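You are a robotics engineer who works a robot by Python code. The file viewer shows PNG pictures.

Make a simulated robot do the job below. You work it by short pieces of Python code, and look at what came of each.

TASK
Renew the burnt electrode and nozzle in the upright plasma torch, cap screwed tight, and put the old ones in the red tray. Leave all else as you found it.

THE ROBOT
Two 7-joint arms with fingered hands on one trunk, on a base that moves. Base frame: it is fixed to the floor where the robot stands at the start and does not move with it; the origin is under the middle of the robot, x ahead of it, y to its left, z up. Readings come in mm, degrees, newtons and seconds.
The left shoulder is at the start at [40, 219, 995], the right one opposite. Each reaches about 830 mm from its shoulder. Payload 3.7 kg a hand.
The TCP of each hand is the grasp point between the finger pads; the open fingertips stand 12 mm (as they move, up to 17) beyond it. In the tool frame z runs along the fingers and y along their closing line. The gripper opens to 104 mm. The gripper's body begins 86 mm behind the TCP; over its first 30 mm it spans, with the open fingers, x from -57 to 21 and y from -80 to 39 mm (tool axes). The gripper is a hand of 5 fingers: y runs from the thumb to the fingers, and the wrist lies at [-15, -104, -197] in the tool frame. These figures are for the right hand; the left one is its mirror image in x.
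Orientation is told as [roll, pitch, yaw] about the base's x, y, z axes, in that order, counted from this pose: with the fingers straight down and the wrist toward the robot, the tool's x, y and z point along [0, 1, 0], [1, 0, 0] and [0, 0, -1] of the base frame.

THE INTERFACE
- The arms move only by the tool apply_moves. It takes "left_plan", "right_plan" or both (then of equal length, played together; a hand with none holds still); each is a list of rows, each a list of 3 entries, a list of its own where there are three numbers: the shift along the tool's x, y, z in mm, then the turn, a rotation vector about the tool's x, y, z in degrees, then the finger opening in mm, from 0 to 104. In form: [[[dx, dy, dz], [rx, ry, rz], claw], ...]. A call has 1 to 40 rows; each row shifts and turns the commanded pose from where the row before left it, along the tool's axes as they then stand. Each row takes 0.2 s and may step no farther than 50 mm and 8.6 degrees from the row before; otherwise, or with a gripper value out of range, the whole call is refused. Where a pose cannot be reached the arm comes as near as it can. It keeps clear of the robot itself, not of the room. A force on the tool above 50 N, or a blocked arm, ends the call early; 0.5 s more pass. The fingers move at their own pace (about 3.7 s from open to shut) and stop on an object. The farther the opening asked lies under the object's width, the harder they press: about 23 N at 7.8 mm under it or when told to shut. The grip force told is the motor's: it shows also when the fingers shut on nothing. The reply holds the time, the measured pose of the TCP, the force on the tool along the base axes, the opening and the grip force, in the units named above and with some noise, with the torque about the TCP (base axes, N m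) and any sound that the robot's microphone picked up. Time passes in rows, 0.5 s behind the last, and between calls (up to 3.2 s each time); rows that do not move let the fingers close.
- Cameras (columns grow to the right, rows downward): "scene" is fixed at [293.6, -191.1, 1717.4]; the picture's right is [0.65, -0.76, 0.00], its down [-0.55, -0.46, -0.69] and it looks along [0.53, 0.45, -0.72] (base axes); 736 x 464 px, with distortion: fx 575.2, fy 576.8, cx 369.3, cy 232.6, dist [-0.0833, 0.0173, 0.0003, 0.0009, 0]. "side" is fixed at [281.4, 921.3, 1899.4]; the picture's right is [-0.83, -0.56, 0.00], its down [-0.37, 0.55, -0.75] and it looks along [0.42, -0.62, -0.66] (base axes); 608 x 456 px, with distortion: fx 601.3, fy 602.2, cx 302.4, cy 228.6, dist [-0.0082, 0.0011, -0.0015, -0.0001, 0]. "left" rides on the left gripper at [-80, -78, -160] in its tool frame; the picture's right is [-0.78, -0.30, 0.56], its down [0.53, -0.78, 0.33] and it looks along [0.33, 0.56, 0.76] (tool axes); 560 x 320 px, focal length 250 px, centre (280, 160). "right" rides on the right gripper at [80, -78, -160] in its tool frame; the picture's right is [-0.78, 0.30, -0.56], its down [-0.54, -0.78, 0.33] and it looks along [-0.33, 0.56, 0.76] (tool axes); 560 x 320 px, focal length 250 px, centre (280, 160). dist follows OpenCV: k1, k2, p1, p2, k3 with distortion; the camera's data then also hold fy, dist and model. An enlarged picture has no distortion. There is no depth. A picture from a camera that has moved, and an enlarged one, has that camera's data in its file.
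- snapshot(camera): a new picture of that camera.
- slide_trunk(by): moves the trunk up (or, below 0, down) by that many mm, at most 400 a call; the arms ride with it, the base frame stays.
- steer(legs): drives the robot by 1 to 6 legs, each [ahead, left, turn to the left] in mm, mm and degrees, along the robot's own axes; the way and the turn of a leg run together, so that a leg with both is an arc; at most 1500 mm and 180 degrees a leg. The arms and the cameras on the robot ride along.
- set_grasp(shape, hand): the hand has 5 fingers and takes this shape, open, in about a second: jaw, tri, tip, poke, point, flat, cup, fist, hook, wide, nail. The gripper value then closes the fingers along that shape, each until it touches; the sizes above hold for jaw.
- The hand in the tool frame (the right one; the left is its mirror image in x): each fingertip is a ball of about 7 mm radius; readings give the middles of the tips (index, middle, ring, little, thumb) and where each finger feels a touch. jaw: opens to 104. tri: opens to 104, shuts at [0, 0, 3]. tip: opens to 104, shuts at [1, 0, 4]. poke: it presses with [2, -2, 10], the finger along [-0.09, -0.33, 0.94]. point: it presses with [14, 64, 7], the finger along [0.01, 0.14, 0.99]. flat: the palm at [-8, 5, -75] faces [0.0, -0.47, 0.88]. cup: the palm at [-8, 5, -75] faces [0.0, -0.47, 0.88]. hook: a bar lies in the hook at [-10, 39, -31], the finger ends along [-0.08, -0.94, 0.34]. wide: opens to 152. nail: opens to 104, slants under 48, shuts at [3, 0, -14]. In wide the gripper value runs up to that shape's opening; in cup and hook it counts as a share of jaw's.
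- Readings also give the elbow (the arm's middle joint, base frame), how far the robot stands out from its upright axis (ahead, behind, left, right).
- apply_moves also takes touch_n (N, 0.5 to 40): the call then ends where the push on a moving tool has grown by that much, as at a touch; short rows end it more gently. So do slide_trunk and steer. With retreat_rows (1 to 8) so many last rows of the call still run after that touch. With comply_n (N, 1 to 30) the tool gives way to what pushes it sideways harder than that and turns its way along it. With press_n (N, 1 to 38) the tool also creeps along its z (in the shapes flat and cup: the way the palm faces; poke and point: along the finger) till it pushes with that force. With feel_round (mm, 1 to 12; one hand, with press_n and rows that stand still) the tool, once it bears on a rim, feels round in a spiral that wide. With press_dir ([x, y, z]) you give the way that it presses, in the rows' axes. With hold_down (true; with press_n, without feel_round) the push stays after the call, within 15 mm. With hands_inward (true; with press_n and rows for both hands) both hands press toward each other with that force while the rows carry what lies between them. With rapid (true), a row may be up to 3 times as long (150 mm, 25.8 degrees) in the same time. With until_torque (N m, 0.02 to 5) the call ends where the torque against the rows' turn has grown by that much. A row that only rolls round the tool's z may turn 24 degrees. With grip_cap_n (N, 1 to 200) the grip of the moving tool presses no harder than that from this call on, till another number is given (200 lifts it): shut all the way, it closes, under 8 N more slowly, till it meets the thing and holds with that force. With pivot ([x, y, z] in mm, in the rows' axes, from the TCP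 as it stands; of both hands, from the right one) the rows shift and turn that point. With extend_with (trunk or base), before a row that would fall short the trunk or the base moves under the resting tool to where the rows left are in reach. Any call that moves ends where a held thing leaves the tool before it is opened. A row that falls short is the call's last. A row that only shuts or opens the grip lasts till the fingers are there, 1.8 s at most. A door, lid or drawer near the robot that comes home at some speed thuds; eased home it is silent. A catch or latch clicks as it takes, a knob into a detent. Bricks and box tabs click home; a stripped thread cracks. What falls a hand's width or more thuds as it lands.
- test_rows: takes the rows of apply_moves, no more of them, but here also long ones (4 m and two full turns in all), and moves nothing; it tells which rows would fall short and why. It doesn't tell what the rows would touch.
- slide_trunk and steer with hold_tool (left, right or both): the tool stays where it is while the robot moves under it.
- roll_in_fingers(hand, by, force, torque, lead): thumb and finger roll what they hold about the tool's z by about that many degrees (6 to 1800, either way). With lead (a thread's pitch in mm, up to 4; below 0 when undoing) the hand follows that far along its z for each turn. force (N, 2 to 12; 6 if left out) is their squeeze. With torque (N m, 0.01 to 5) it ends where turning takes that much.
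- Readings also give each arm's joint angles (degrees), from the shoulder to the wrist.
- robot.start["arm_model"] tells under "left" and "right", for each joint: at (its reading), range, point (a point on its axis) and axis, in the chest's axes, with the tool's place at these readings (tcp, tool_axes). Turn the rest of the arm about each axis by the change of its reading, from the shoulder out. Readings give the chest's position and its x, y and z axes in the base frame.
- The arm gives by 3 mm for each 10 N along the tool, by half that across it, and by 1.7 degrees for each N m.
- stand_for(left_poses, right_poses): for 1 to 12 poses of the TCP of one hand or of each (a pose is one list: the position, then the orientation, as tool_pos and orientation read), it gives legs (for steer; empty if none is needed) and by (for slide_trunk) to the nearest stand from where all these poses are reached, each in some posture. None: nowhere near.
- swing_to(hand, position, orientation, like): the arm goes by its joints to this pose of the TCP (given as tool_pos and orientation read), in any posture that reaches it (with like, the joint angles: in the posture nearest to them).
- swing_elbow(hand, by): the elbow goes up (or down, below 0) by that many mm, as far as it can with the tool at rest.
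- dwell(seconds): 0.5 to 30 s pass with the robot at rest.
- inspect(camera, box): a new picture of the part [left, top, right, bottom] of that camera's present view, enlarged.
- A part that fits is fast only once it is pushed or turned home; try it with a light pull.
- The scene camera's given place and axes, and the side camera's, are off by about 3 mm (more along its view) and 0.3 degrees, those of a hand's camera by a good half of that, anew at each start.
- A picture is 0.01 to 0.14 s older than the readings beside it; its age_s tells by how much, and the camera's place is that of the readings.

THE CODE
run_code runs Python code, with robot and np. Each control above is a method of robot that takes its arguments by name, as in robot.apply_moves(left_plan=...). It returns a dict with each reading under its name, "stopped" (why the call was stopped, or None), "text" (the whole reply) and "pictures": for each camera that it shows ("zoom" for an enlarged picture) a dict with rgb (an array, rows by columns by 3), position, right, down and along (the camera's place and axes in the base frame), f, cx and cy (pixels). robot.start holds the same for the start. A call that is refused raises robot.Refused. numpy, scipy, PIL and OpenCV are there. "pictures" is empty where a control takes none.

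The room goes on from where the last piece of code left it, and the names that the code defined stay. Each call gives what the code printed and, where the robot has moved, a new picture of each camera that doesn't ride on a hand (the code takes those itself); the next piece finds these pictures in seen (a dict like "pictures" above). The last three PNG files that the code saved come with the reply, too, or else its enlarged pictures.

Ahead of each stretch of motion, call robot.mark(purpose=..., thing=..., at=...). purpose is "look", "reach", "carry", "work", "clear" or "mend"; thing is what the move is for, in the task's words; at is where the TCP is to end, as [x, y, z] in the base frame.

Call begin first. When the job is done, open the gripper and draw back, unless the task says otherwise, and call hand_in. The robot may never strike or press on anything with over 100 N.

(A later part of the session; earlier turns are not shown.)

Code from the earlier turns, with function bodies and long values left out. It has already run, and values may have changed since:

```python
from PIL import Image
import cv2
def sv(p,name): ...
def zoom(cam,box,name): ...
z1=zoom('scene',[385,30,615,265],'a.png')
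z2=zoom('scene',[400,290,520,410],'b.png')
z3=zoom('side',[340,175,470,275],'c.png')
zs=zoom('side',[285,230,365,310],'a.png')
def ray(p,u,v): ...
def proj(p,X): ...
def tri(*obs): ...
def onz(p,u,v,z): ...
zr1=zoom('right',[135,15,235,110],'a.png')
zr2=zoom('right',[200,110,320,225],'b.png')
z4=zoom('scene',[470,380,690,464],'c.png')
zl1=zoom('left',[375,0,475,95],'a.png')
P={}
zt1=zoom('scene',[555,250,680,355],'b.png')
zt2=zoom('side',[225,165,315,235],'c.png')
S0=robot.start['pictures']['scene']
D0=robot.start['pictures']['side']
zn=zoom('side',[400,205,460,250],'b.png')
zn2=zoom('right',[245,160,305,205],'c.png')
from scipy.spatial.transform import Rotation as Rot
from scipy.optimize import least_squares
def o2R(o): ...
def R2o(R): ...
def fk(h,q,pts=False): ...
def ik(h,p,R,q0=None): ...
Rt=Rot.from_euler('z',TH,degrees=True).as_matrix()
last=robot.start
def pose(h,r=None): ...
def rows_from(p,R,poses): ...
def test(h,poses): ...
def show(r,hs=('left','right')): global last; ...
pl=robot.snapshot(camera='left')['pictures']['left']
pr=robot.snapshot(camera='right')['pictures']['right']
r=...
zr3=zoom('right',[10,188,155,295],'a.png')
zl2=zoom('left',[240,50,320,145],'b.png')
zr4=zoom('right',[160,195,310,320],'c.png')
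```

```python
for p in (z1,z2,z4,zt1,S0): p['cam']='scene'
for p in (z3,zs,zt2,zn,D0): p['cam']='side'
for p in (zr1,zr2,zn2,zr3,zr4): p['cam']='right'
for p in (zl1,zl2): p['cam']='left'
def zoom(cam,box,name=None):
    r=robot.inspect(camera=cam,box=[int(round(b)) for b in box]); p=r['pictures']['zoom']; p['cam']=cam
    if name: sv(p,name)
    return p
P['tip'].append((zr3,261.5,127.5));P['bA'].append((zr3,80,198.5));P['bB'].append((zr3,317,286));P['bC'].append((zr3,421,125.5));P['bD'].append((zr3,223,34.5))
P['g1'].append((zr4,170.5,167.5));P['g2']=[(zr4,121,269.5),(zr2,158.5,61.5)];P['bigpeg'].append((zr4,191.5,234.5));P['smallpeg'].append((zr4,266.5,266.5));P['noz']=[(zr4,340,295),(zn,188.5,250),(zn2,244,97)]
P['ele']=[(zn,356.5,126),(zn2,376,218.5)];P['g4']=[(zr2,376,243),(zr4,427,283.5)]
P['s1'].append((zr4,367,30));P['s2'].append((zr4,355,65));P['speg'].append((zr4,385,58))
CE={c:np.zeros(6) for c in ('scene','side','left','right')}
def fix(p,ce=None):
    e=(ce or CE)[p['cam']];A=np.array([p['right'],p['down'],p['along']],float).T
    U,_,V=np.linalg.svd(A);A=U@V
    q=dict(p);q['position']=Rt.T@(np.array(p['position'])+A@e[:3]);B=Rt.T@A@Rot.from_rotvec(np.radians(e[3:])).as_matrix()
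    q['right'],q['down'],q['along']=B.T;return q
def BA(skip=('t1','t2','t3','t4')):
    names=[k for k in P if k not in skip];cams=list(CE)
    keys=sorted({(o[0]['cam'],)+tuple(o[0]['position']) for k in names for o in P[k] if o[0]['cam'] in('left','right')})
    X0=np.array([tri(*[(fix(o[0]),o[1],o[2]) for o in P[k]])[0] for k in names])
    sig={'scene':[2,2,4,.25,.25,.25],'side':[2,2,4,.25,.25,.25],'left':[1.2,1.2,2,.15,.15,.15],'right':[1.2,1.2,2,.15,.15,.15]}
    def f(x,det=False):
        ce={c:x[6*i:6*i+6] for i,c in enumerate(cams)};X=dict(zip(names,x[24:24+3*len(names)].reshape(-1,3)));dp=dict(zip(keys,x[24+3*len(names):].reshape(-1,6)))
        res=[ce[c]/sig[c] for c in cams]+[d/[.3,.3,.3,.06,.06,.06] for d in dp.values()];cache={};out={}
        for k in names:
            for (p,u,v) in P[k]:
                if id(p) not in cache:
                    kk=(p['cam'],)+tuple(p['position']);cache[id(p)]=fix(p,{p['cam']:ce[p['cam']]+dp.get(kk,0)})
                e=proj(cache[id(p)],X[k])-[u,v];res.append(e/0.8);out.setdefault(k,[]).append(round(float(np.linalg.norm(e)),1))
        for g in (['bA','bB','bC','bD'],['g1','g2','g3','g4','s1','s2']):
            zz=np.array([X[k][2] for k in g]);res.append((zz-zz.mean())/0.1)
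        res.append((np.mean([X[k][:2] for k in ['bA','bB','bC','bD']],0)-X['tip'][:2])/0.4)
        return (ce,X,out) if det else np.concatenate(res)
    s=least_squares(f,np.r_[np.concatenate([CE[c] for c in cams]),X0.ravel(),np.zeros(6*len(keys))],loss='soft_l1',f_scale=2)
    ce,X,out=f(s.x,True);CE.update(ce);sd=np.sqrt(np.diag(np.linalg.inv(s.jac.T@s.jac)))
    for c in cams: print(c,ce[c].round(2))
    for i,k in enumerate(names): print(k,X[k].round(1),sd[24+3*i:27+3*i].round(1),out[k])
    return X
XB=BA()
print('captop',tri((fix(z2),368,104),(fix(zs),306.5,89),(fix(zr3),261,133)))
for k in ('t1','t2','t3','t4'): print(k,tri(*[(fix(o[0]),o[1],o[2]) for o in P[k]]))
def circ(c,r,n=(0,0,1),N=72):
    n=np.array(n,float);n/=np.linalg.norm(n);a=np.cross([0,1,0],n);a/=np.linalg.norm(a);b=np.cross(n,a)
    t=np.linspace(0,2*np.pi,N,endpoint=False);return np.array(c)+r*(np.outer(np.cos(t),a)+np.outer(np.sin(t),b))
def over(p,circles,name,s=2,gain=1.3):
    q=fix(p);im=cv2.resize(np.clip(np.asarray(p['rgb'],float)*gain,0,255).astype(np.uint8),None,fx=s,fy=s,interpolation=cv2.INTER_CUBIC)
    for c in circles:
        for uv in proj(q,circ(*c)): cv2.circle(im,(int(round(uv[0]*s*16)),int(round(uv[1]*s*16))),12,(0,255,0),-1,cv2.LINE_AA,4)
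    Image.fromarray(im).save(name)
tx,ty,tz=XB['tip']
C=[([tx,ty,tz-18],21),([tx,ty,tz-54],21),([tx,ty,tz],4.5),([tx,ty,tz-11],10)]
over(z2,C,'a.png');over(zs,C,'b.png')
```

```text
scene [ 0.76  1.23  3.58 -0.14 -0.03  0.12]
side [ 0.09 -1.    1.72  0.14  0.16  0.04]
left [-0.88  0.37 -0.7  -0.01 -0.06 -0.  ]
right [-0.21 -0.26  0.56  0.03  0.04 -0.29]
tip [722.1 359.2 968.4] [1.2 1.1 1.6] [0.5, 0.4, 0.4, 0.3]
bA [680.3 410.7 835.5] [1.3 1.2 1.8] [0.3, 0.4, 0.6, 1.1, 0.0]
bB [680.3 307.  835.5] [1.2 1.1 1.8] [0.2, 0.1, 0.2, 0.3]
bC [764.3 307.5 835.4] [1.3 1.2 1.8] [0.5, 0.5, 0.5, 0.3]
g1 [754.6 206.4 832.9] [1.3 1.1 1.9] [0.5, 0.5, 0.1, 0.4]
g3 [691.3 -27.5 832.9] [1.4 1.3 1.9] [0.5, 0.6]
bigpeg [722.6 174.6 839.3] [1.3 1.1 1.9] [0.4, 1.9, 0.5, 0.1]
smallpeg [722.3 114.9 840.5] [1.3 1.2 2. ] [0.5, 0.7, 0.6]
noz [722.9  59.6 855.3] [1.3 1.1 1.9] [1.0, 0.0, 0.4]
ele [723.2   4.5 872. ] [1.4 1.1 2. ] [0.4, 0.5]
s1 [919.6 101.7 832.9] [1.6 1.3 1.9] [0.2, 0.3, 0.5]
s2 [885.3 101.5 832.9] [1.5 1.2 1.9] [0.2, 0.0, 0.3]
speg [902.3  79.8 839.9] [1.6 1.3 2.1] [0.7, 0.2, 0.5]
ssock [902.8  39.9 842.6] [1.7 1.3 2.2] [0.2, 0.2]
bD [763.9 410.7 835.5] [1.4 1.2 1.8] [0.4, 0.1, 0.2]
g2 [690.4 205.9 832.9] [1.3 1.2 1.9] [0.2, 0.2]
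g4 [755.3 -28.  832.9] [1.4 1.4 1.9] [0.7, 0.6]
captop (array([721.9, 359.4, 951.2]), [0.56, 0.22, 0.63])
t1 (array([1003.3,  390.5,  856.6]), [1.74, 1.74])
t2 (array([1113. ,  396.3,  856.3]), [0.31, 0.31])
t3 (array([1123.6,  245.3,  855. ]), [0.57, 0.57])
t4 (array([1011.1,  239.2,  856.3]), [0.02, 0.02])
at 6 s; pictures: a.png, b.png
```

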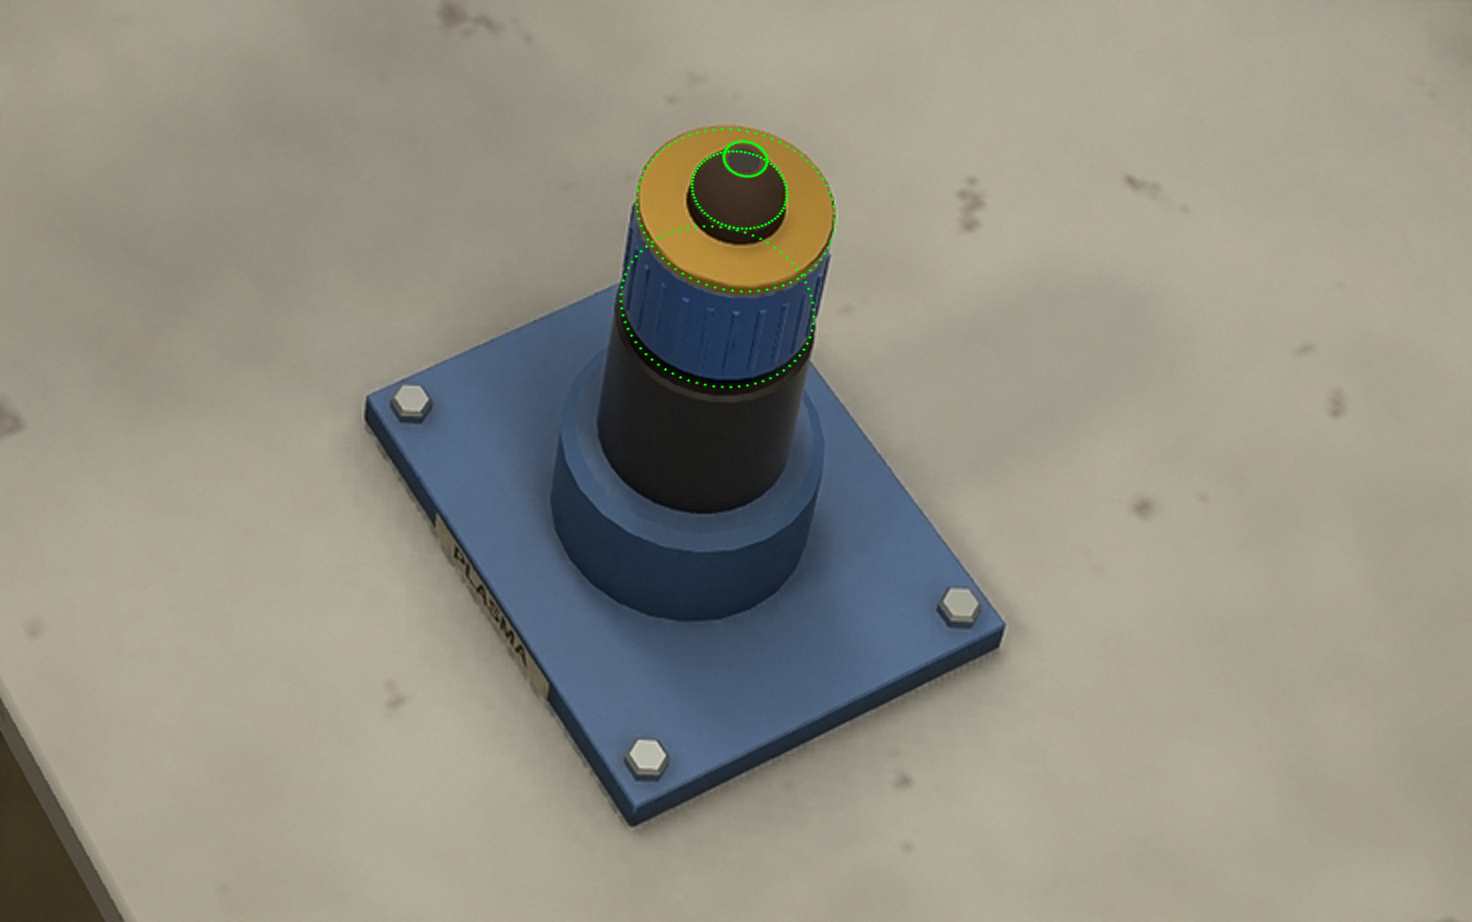

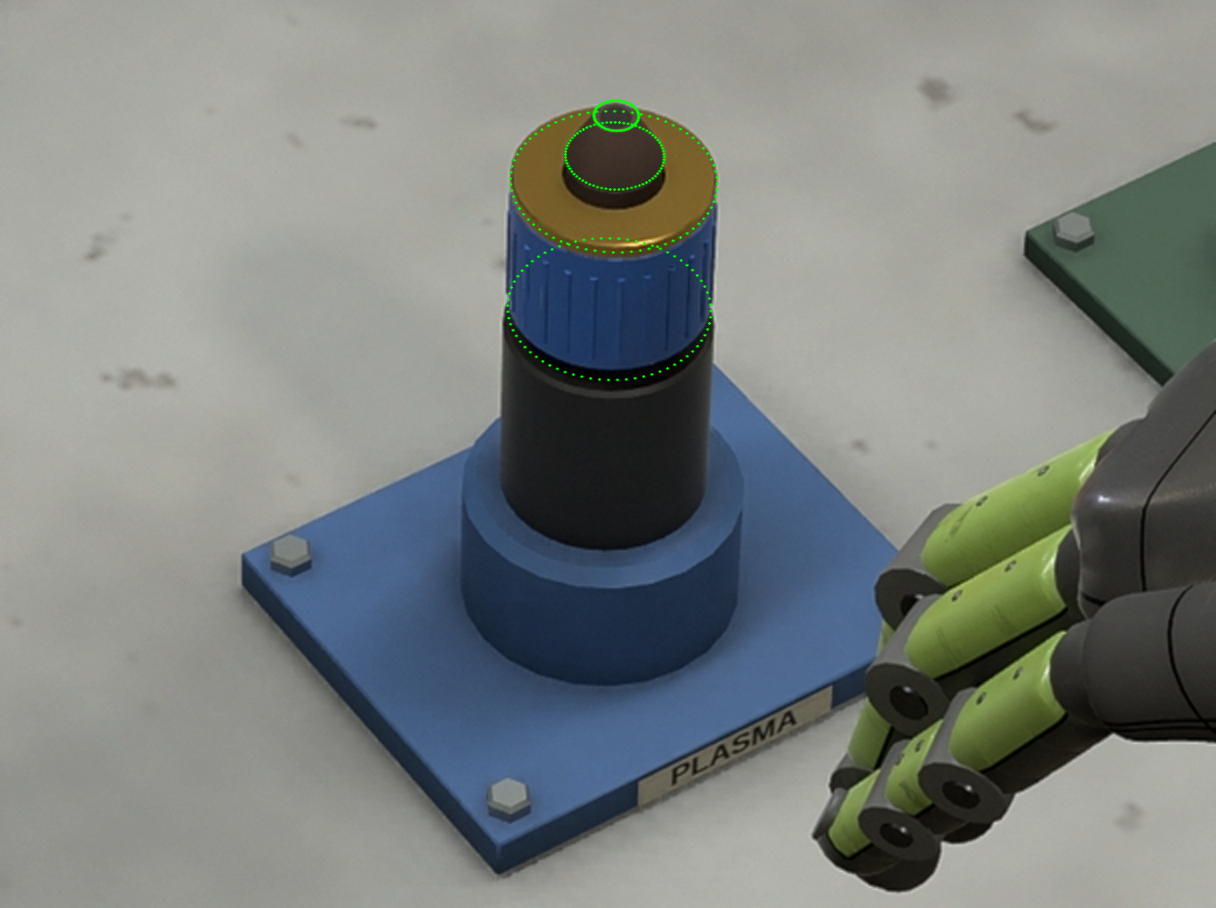

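```python
def tp(h,r=None):
    p,R=pose(h,r);return Rt.T@p,Rt.T@R
def look(cam,X,half,name=None):
    p=robot.snapshot(camera=cam)['pictures'][cam];p['cam']=cam;q=fix(p);u,v=proj(q,X);H,Wd=p['rgb'].shape[:2]
    hv=max(half*p['f']/((np.array(X)-q['position'])@q['along']),H/14);hu=hv*Wd/H
    if not(0<u<Wd and 0<v<H): print(cam,'out of view',u,v);return None
    return zoom(cam,[max(0,u-hu),max(0,v-hv),min(Wd,u+hu),min(H,v+hv)],name)
def path(h,wps,v=35,w=7,k=3,start=None,c0=None):
    p,R=start or tp(h);c=last[h+'_finger_gap'] if c0 is None else c0
    ts=[0];Ps=[p];Rs=[R];cs=[]
    for wp in wps:
        p2=np.array(wp[0],float);R2=Rs[-1] if wp[1] is None else (np.array(wp[1]) if np.ndim(wp[1])==2 else o2R(wp[1]));vv=wp[3] if len(wp)>3 else v
        ts.append(ts[-1]+max(np.linalg.norm(p2-Ps[-1])/vv,np.degrees(Rot.from_matrix(Rs[-1].T@R2).magnitude())/w,0.01));Ps.append(p2);Rs.append(R2);cs.append(wp[2])
    return dict(ts=np.array(ts),Ps=np.array(Ps),Rs=Rs,cs=cs,k=k)
def sample(pa,n=None):
    from scipy.spatial.transform import Slerp
    ts,k=pa['ts'],pa['k'];n=n or int(np.ceil(ts[-1]+k));ts=ts*(n-k)/ts[-1];sl=Slerp(ts,Rot.from_matrix(np.array(pa['Rs'])));out=[]
    for i in range(1,n+1):
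        tt=np.clip(np.linspace(i-k,i,15),0,ts[-1])
        p=np.array([np.interp(tt,ts,pa['Ps'][:,j]).mean() for j in range(3)]);R=sl(tt).mean().as_matrix()
        out.append((p,R,pa['cs'][min(len(pa['cs'])-1,max(0,np.searchsorted(ts,tt.mean())-1))]))
    return rows_from(pa['Ps'][0],pa['Rs'][0],out)
def go(left=None,right=None,dry=False,hold=0,**kw):
    pas={h:p for h,p in(('left',left),('right',right)) if p};n=max(int(np.ceil(p['ts'][-1]+p['k'])) for p in pas.values())
    pl={h+'_plan':sample(p,n) for h,p in pas.items()}
    for v in pl.values(): v+= [[[0,0,0],[0,0,0],v[-1][2]]]*hold
    t=robot.test_rows(**pl)['text']
    if dry or 'every row is in reach' not in t: print(n,'rows',t)
    if dry: return
    if 'every row is in reach' not in t: raise Exception('not in reach')
    r=robot.apply_moves(**pl,**kw);show(r,list(pas));return r
def mark(p,t,at): robot.mark(purpose=p,thing=t,at=(Rt@np.array(at,float)).round(1).tolist())
ref_s=look('scene',[tx,ty,935],40);ref_d=look('side',[tx,ty,935],40)
mark('reach','cap',[tx,ty,995])
go(left=path('left',[([tx+5,ty+15,1030],[0,0,-105],66),([tx,ty,995],[0,0,-120],66)]),right=path('right',[([720,90,990],[0,0,20],50)]))
print(last['text'])
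zl3=look('left',[tx,ty,920],70,'a.png');zr5=look('right',[722,90,840],110,'b.png')
```

```text
t 11.4 stopped: None
left T [719.  357.5 997.5] [-1.0e-01  3.0e-01 -1.2e+02] F [ 1.2  0.1 -0.3] M [ 0.02 -0.01  0.01] gap 66.5 grip 0.1
right T [718.6  90.1 989.7] [ 0.1  0.1 19.9] F [ 1.  -0.1 -1. ] M [ 0.01 -0.03 -0.04] gap 48.4 grip 0.1
  > left joints allow a turn about the tool's z of: [110.0, -240.0]
  > right joints allow a turn about the tool's z of: [160.0, -190.0]
time: 11.4
left_tool_pos: [801.5, 48.2, 997.5]
left_orientation: [-0.1, 0.3, -143.0]
left_wrist_force: [1.1, -0.4, -0.3]
left_torque: [0.01, -0.02, 0.01]
left_finger_gap: 66.5
left_grip_force: 0.1
left_shape: tri
left_fingertips: [[-9.3, 39.9, 4.0], [8.9, 40.7, 4.0], [25.6, -7.5, -56.2], [36.5, -7.7, -61.2], [0.2, -41.1, 3.0]]
left_joint angles: [77.5, 12.9, -49.9, 83.0, 102.3, -102.0, -47.3]
left_elbow: [841.4, 339.5, 1038.4]
right_tool_pos: [696.7, -197.8, 989.7]
right_orientation: [0.1, 0.1, -3.1]
right_wrist_force: [0.9, -0.5, -1.0]
right_torque: [0.0, -0.03, -0.04]
right_finger_gap: 48.4
right_grip_force: 0.1
right_shape: jaw
right_fingertips: [[5.3, 31.5, 4.1], [-11.3, 32.0, 4.2], [-27.2, 33.1, 0.2], [-42.9, 33.6, -11.6], [0.6, -32.4, 3.5]]
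right_joint angles: [85.1, 75.8, -63.6, 123.4, 83.6, -75.8, 28.5]
right_elbow: [334.1, -310.3, 1094.2]
left joints allow a turn about the tool's z of: [110.0, -240.0]
right joints allow a turn about the tool's z of: [160.0, -190.0]
trunk travel left (down, up): [-329.0, 142.0]
robot x, y, heading: [416.2, 219.6, -23.0]
stands out: [547.0, 384.0, 350.0, 595.0]
chest position: [416.2, 221.9, 1091.5]
chest axes: [[0.9202, -0.3914, -0.0016], [0.3914, 0.9202, 0.0014], [0.0009, -0.002, 1.0]]
at 11 s; pictures: scene, side, a.png, b.png
```

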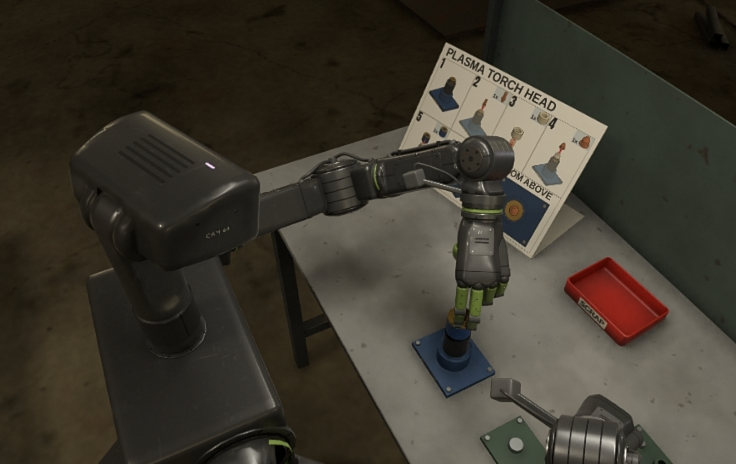

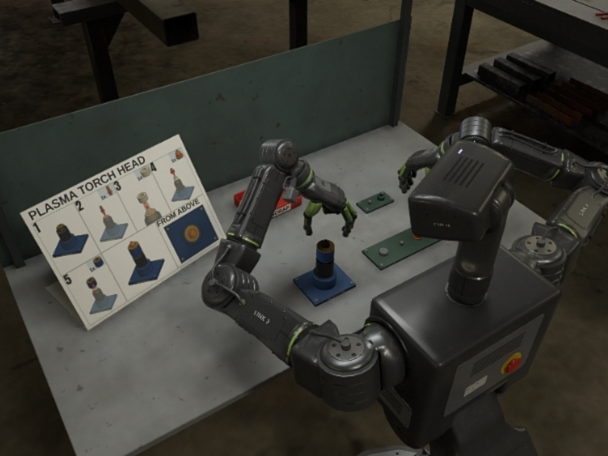

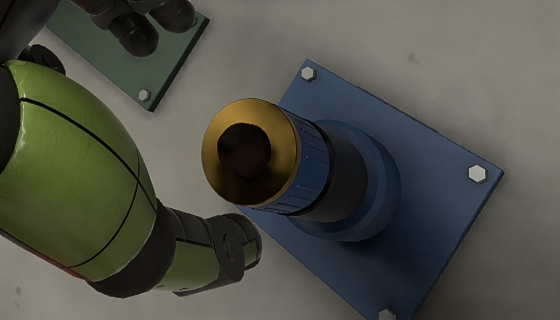

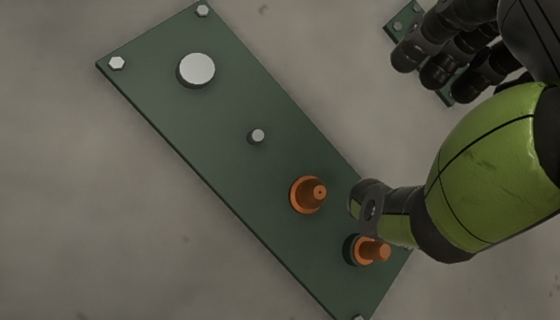

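```python
P['bC'].append((zl3,0,0));P['bC'].pop()
for k in ['bA','bB','bC','bD','g1','g2']: print(k,proj(fix(zl3),XB[k]).round(1))
for k in ['g1','g2','bigpeg','smallpeg','noz','ele']: print(k,proj(fix(zr5),XB[k]).round(1))
zr6=look('right',[722,32,850],30,'a.png');zr7=look('right',[722,150,840],45,'b.png')
zl4=look('left',[tx,ty,950],30);over(zl4,[([tx,ty,951.3],21),([tx,ty,tz],4.5)],'c.png',gain=2)
```

```text
bA [475.2 172.2]
bB [306.9  72.8]
bC [234.6 190.2]
bD [385.  315.8]
g1 [143.5  95.2]
g2 [189.6  19.7]
g1 [202.2   8.6]
g2 [116.5  61.4]
bigpeg [196.5  66.4]
smallpeg [256.5 133. ]
noz [318.6 189.9]
ele [383.6 248.6]
at 11 s; pictures: a.png, b.png, c.png
```

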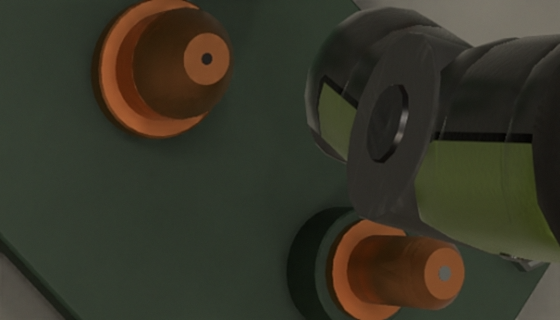

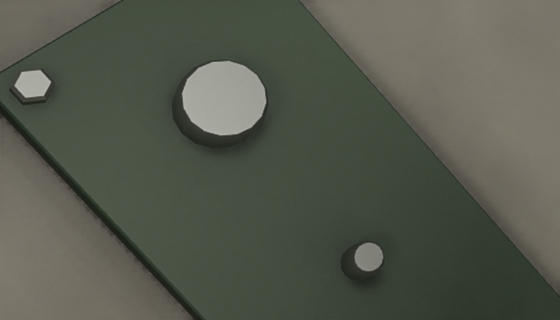

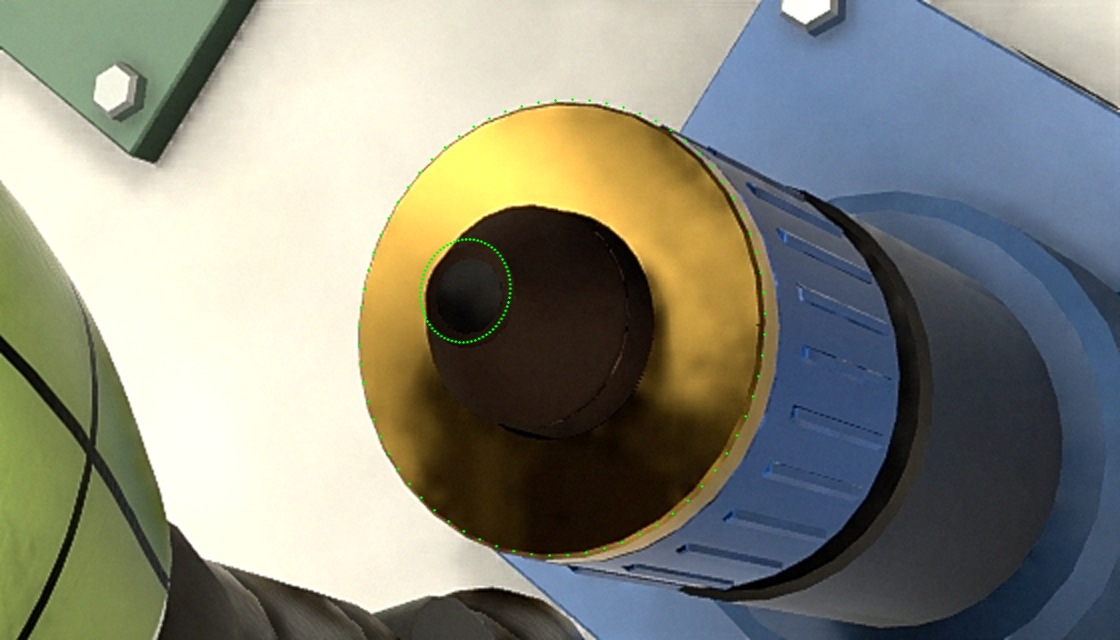

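```python
P['bA'].append((zl3,477,173.5));P['bB'].append((zl3,308.5,73.5));P['g1'].append((zl3,144.3,95.3));P['tip'].append((zl4,234.5,147.5))
P['g1'].append((zr5,202.5,10));P['g2'].append((zr7,33,84));P['bigpeg'].append((zr7,224.5,98));P['smallpeg'].append((zr7,369,256.5));P['noz'].append((zr6,206.7,59));P['ele'].append((zr6,445,274))
XB=BA();tx,ty,tz=XB['tip']
mark('reach','cap',[tx,ty,938])
go(left=path('left',[([tx,ty,975],[0,0,-120],62),([tx,ty,938],[0,0,-120],56)],v=18,k=2))
a=look('left',[tx,ty,940],45,'a.png');b=look('side',[tx,ty,950],60,'b.png')
```

```text
scene [ 0.75  1.05  4.38 -0.14 -0.02  0.13]
side [-0.58 -1.13  0.53  0.15  0.18  0.06]
left [-1.15  0.26 -0.41  0.03 -0.09  0.03]
right [-0.94 -1.02  0.7   0.01  0.08 -0.26]
tip [722.3 359.3 968.8] [0.6 0.6 1.3] [0.6, 0.4, 0.2, 0.4, 0.1]
bA [680.5 410.8 835.7] [0.6 0.6 1.4] [0.4, 0.3, 0.4, 1.0, 0.2, 0.2]
bB [680.5 307.3 835.7] [0.6 0.5 1.4] [0.2, 0.1, 0.2, 0.3, 0.3]
bC [764.4 307.6 835.7] [0.7 0.6 1.4] [0.5, 0.5, 0.5, 0.4]
g1 [754.4 206.7 833.8] [0.7 0.6 1.5] [0.6, 0.2, 0.4, 0.6, 0.2, 0.5]
g3 [690.9 -27.2 833.8] [1.  1.  1.5] [0.6, 0.7]
bigpeg [722.4 174.8 839.9] [0.7 0.6 1.5] [0.5, 1.8, 0.8, 0.3, 0.2]
smallpeg [722.4 114.8 840.9] [0.7 0.7 1.6] [0.4, 0.5, 1.1, 0.3]
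noz [722.5  59.9 856.2] [0.7 0.7 1.5] [1.3, 0.1, 0.3, 0.2]
ele [722.7   4.8 872.9] [0.8 0.8 1.5] [0.6, 0.7, 0.5]
s1 [919.1 101.9 833.8] [0.9 0.8 1.5] [0.2, 0.2, 0.6]
s2 [885.  101.7 833.8] [0.9 0.8 1.5] [0.2, 0.1, 0.3]
speg [901.9  80.1 840.8] [1.  0.8 1.7] [0.7, 0.3, 0.5]
ssock [902.3  40.2 843.6] [1.1 0.9 1.7] [0.3, 0.2]
bD [764.1 410.8 835.7] [0.7 0.6 1.4] [0.4, 0.2, 0.2]
g2 [690.4 206.6 833.8] [0.6 0.6 1.5] [0.6, 0.5, 0.4]
g4 [754.9 -27.6 833.8] [1.  1.  1.5] [0.7, 0.7]
t 13.0 stopped: None
left T [722.9 359.8 937.4] [ 1.000e-01 -2.000e-01 -1.199e+02] F [ 0.7  0.3 -0.5] M [ 0.02  0.01 -0.02] gap 55.5 grip 0.0
  > left joints allow a turn about the tool's z of: [120.0, -240.0]
at 13 s; pictures: scene, side, a.png, b.png
```

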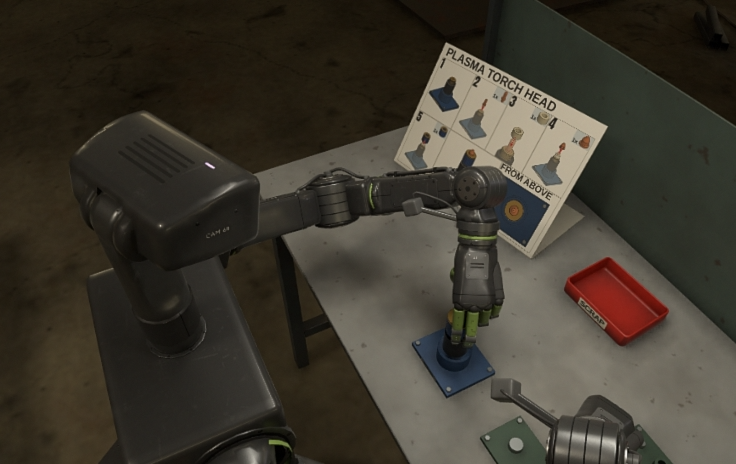

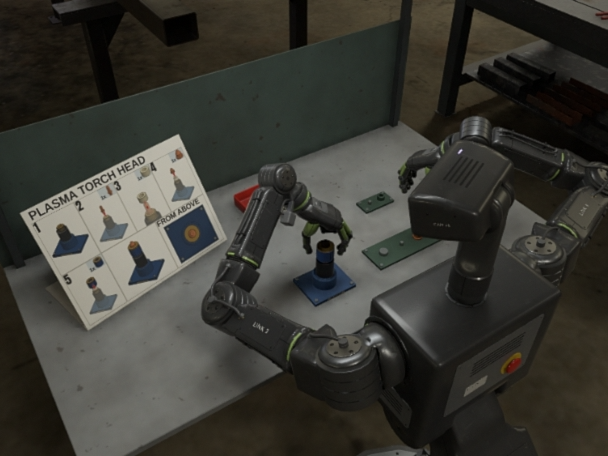

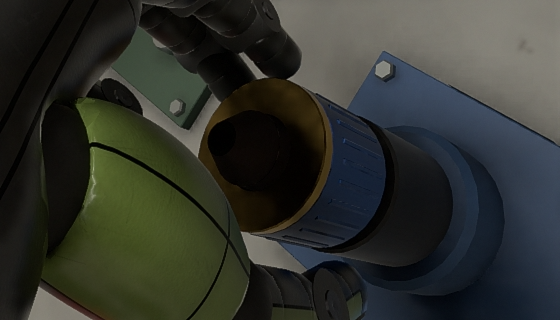

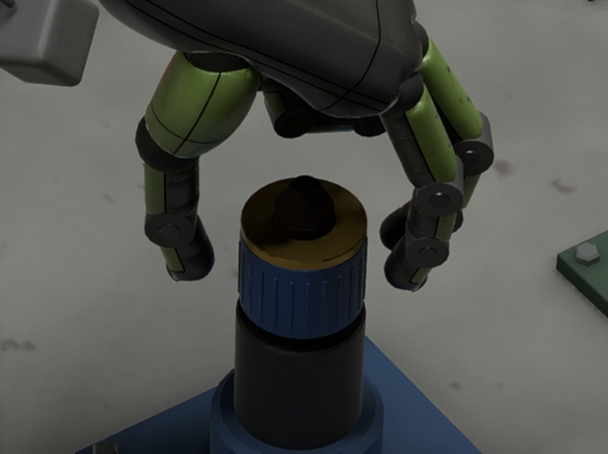

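```python
def mv(h,rows,**kw):
    r=robot.apply_moves(**{h+'_plan':rows},**kw);show(r,[h]);print('  tips',r[h+'_fingertips']);return r
Z3=[0,0,0]
mark('work','cap',[tx,ty,938])
mv('left',[[Z3,Z3,28]])
a=look('left',[tx,ty,940],35,'a.png')
mv('left',[[[0,0,-0.02],[0,0,-d],28] for d in (2,4,6,6,6,6,5,3)],until_torque=1.8)
b=look('left',[tx,ty,940],35,'b.png');c=look('side',[tx,ty,940],45,'c.png')
```

```text
t 14.1 stopped: None
left T [722.9 360.3 937.1] [   0.    -0.2 -119.9] F [-0.8 -0.2  0.1] M [-0.02 -0.01 -0.02] gap 35.1 grip 22.8
  > left_mean force: [-0.12, 0.34, 0.2]
  > left_touch: [[-8.0, 21.1, 4.4], [8.2, 20.3, 2.9], -, -, [-0.4, -18.5, 1.9]]
  > right_mean force: [0.09, 0.04, 0.14]
  > left joints allow a turn about the tool's z of: [120.0, -240.0]
  tips [[-8.7, 25.0, 4.6], [9.5, 25.8, 2.7], [25.1, -7.2, -60.6], [35.9, -7.3, -65.6], [-0.1, -23.8, 1.9]]
t 16.1 stopped: None
left T [722.4 359.7 937.6] [ -0.   -0.1 -82.2] F [-0.2  1.3  0.5] M [-0.01  0.03 -0.02] gap 34.4 grip 14.2
  > left_touch: [[-7.9, 20.4, 4.3], [8.3, 19.6, 2.7], -, -, [-1.5, -20.0, 2.9]]
  > left joints allow a turn about the tool's z of: [150.0, -200.0]
  tips [[-8.4, 23.9, 4.1], [8.6, 23.7, 3.3], [24.9, -3.4, -66.4], [36.5, -4.6, -69.7], [-1.6, -25.0, 3.1]]
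at 16 s; pictures: scene, side, a.png, b.png, c.png
```

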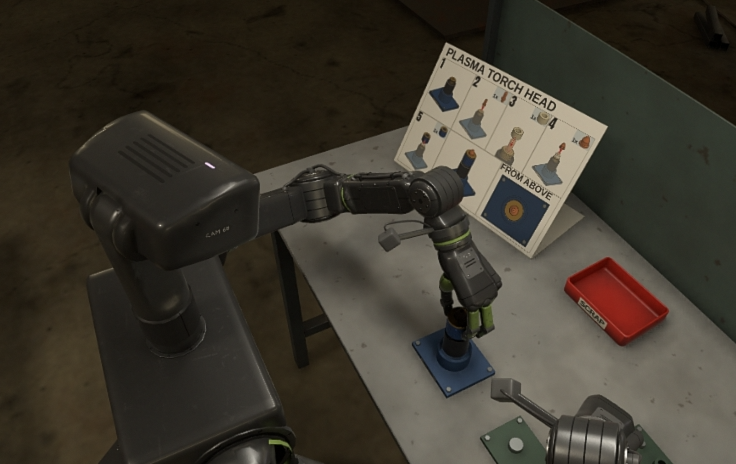

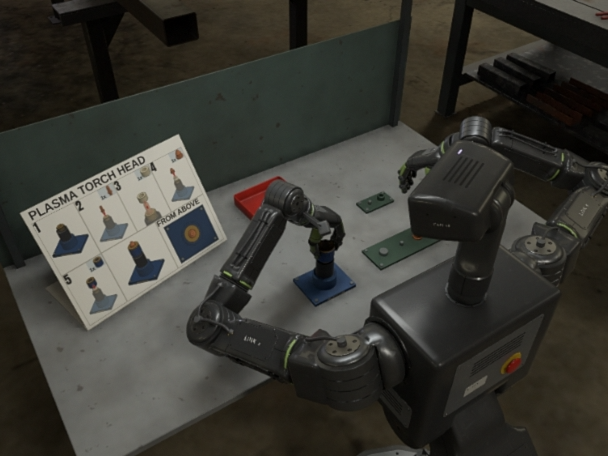

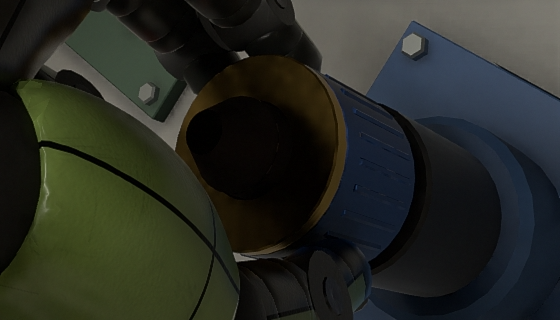

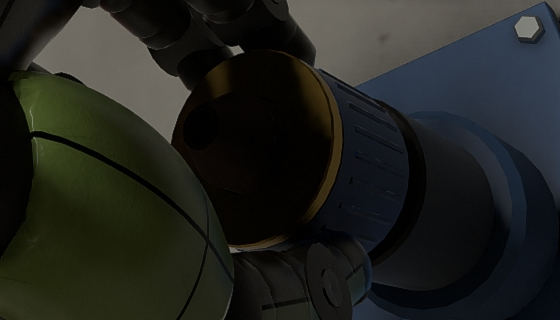

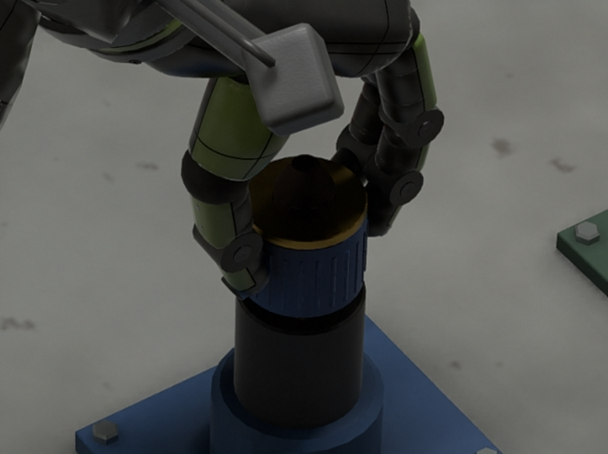

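```python
def side_by(ps,name,gain=None,s=1.5):
    ims=[]
    for p in ps:
        im=np.asarray(p['rgb'],float);im=255*(im/255)**0.65;ims.append(cv2.resize(im.astype(np.uint8),None,fx=s,fy=s,interpolation=cv2.INTER_CUBIC))
    H=max(i.shape[0] for i in ims);Image.fromarray(np.hstack([np.pad(i,((0,H-i.shape[0]),(0,0),(0,0))) for i in ims])).save(name)
def capedge(p):
    q=fix(p);az=np.arctan2(q['position'][1]-ty,q['position'][0]-tx);zz=np.arange(905,965,0.05);im=np.asarray(p['rgb'],np.float32);out=[]
    prof=0
    for da in np.radians(np.arange(-20,21,2)):
        X=np.c_[np.full_like(zz,tx+21*np.cos(az+da)),np.full_like(zz,ty+21*np.sin(az+da)),zz];uv=(proj(q,X)-0.5).astype(np.float32)
        prof=prof+cv2.remap(im,uv[:,0][None],uv[:,1][None],cv2.INTER_LINEAR)[0]
    b=prof[:,2]-prof[:,0];lo=np.median(b[(zz>923)&(zz<928)])/2;hi=np.median(b[(zz>942)&(zz<947)])/2
    return round(zz[np.argmax(b>lo)],2),round(zz[len(b)-1-np.argmax(b[::-1]>hi)],2)
d=look('side',[tx,ty,935],40);print(capedge(ref_d),capedge(d),capedge(ref_s));side_by([ref_d,d],'a.png')
```

```text
(np.float64(917.7), np.float64(948.75)) (np.float64(917.85), np.float64(948.3)) (np.float64(917.35), np.float64(948.3))
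at 16 s; pictures: a.png
```

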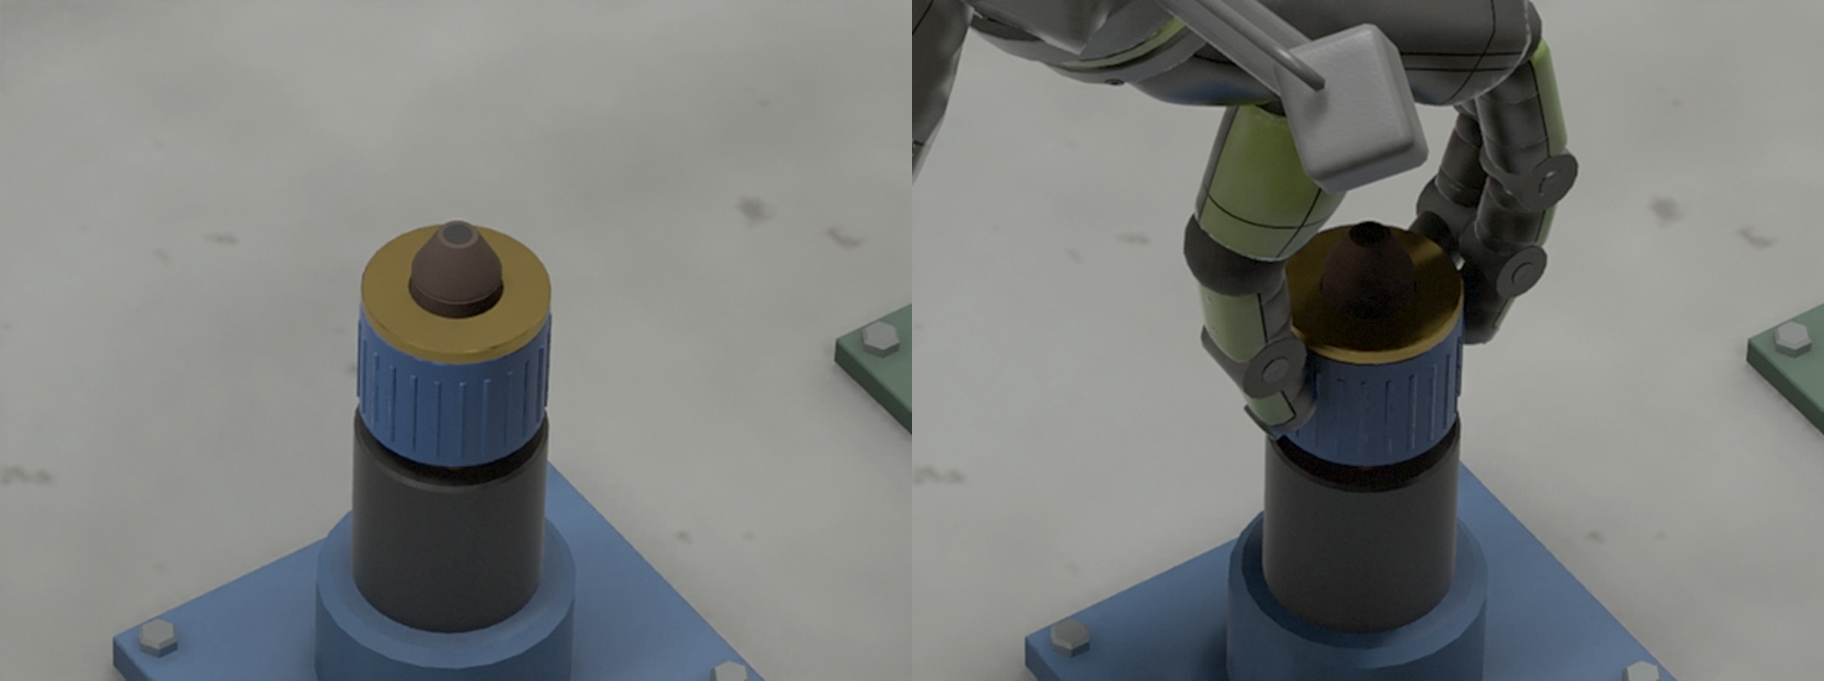

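```python
def turn_rows(deg,dz,claw,w=14):
    n=int(np.ceil(abs(deg)/w))+2;s=np.ones(n);s[[0,-1]]=.33;s[[1,-2]]=.67;s/=s.sum()
    return [[[0,0,round(dz*a,3)],[0,0,round(deg*a,3)],claw] for a in s]
rows=turn_rows(-162,-1.8,28,12)+[[Z3,Z3,28]]*2
t=robot.test_rows(left_plan=rows)['text'];print(t)
if 'every row' in t:
    mark('work','cap',[tx,ty,939.5]);mv('left',rows,until_torque=1.0)
    d=look('side',[tx,ty,935],40);e=look('scene',[tx,ty,935],40);print(capedge(d),capedge(e));side_by([d,e],'a.png',s=1);b=look('left',[tx,ty,940],35,'b.png')
```

```text
every row is in reach
left fingertips at the last pose, as now bent (base frame): [[827.0, 64.0, 934.0], [812.0, 74.0, 935.0], [783.0, 60.0, 1004.0], [773.0, 65.0, 1008.0], [794.0, 27.0, 935.0]]
t 20.0 stopped: None
left T [723.  359.7 937.2] [ 0.  -0.1 80.3] F [-1.8 -4.2 -1. ] M [-0.12  0.01 -0.03] gap 32.7 grip 14.8
  > left_mean force: [-3.09, -3.99, -0.66]
  > left_touch: [[-6.8, 18.4, 4.1], [8.0, 17.6, 3.2], -, -, [1.3, -22.0, 3.4]]
  > right_mean force: [-0.4, -0.18, 0.09]
  > left joints allow a turn about the tool's z of: [320.0, -40.0]
  tips [[-8.7, 22.1, 4.4], [9.0, 23.2, 3.0], [24.9, -3.4, -66.4], [36.5, -4.6, -69.7], [-0.1, -26.7, 2.5]]
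(np.float64(918.5), np.float64(949.1)) (np.float64(918.15), np.float64(948.75))
at 20 s; pictures: scene, side, a.png, b.png
```

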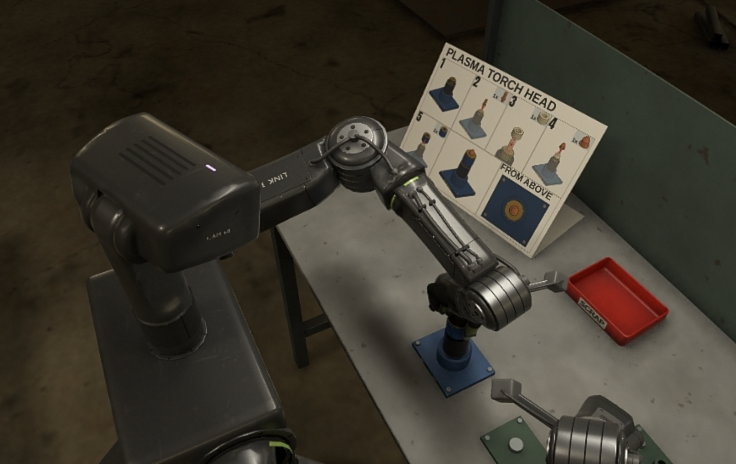

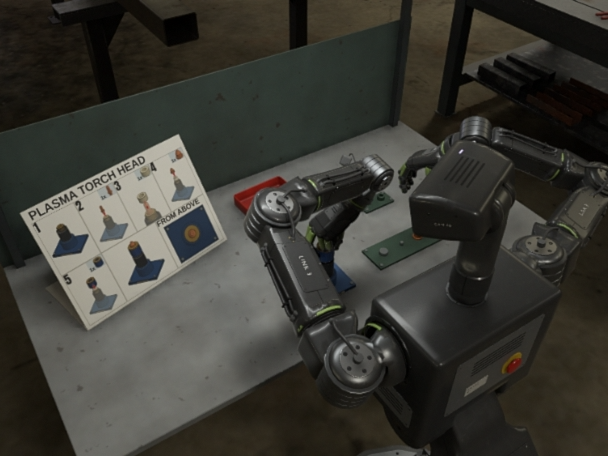

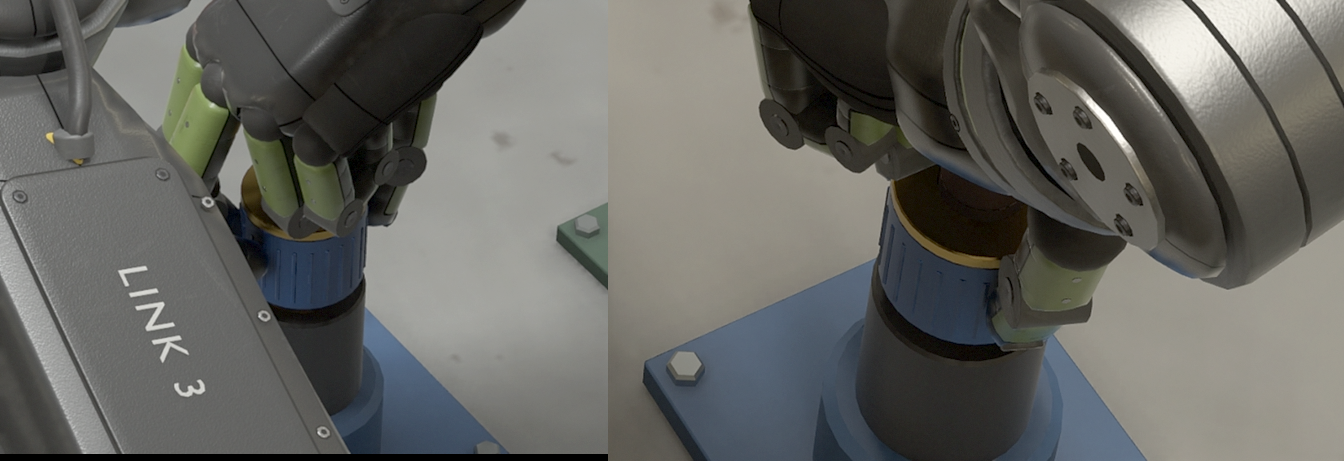

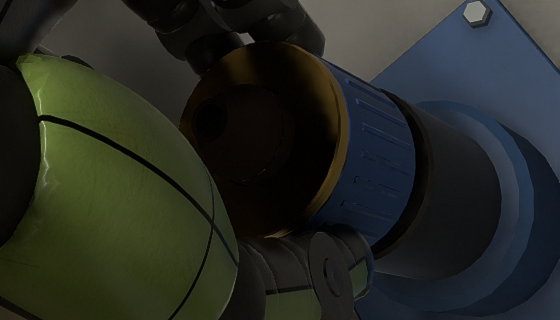

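```python
mark('work','cap',[tx,ty,939])
mv('left',[[Z3,Z3,54]]+turn_rows(220,0,54,20))
print(last['left_joint angles'])
```

```text
t 24.5 stopped: None
left T [723.4 360.8 938.8] [   0.    -0.6 -140.3] F [0.3 0.8 0.2] M [-0.    0.01 -0.01] gap 54.1 grip 0.0
  > left joints allow a turn about the tool's z of: [100.0, -260.0]
  tips [[-8.1, 35.1, 3.2], [8.6, 34.0, 2.4], [24.7, -7.3, -55.9], [35.6, -7.1, -62.1], [0.3, -35.2, 3.0]]
[88.9, 15.8, -80.3, 74.7, 123.5, -91.9, -78.1]
at 25 s; pictures: scene, side
```

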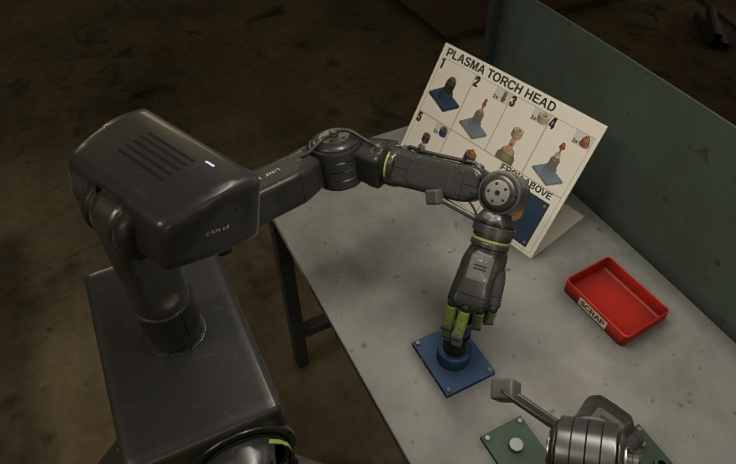

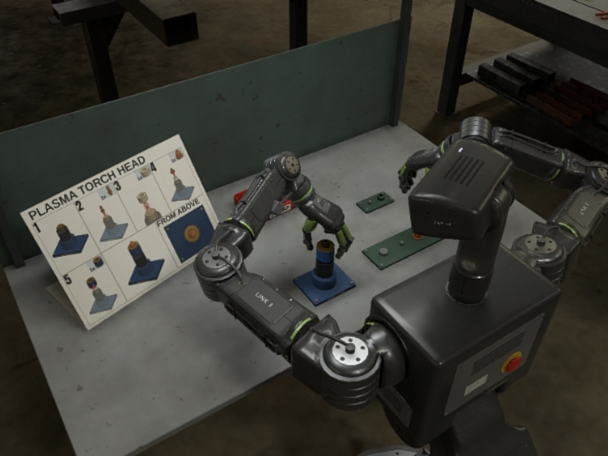

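```python
def tl(h,d): return (tp(h)[1].T@np.array(d,float)).round(3).tolist()
rows=[[tl('left',[-0.9,-1.2,0]),Z3,50],[Z3,Z3,28]]+turn_rows(-220,-3.5,28,16)+[[Z3,Z3,28]]*2
t=robot.test_rows(left_plan=rows)['text'];print(t)
if 'every row' in t:
    mark('work','cap',[tx,ty,942]);mv('left',rows,until_torque=1.0)
    d=look('side',[tx,ty,935],40);e=look('scene',[tx,ty,935],40);print(capedge(d),capedge(e));side_by([d,e],'a.png',s=1);b=look('left',[tx,ty,940],35,'b.png')
```

```text
every row is in reach
left fingertips at the last pose, as now bent (base frame): [[831.0, 72.0, 937.0], [816.0, 82.0, 938.0], [780.0, 56.0, 997.0], [771.0, 62.0, 1003.0], [786.0, 19.0, 938.0]]
t 29.0 stopped: None
left T [722.  358.7 940.5] [ 0.2  0.2 80. ] F [ 2.3 -3.6 -3.3] M [ 0.05  0.02 -0.03] gap 33.8 grip 17.9
  > left_mean force: [0.63, -1.28, -5.13]
  > left_touch: [[-8.3, 19.7, 2.8], [6.8, 20.2, 3.1], -, -, [-1.4, -20.1, 3.1]]
  > right_mean force: [-0.42, -0.09, -0.09]
  > left joints allow a turn about the tool's z of: [320.0, -40.0]
  tips [[-9.2, 23.9, 4.7], [8.6, 24.4, 3.2], [25.4, -3.3, -64.6], [36.9, -6.1, -70.4], [-1.3, -25.3, 3.0]]
(np.float64(919.35), np.float64(950.15)) (np.float64(919.2), np.float64(949.75))
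at 29 s; pictures: scene, side, a.png, b.png
```

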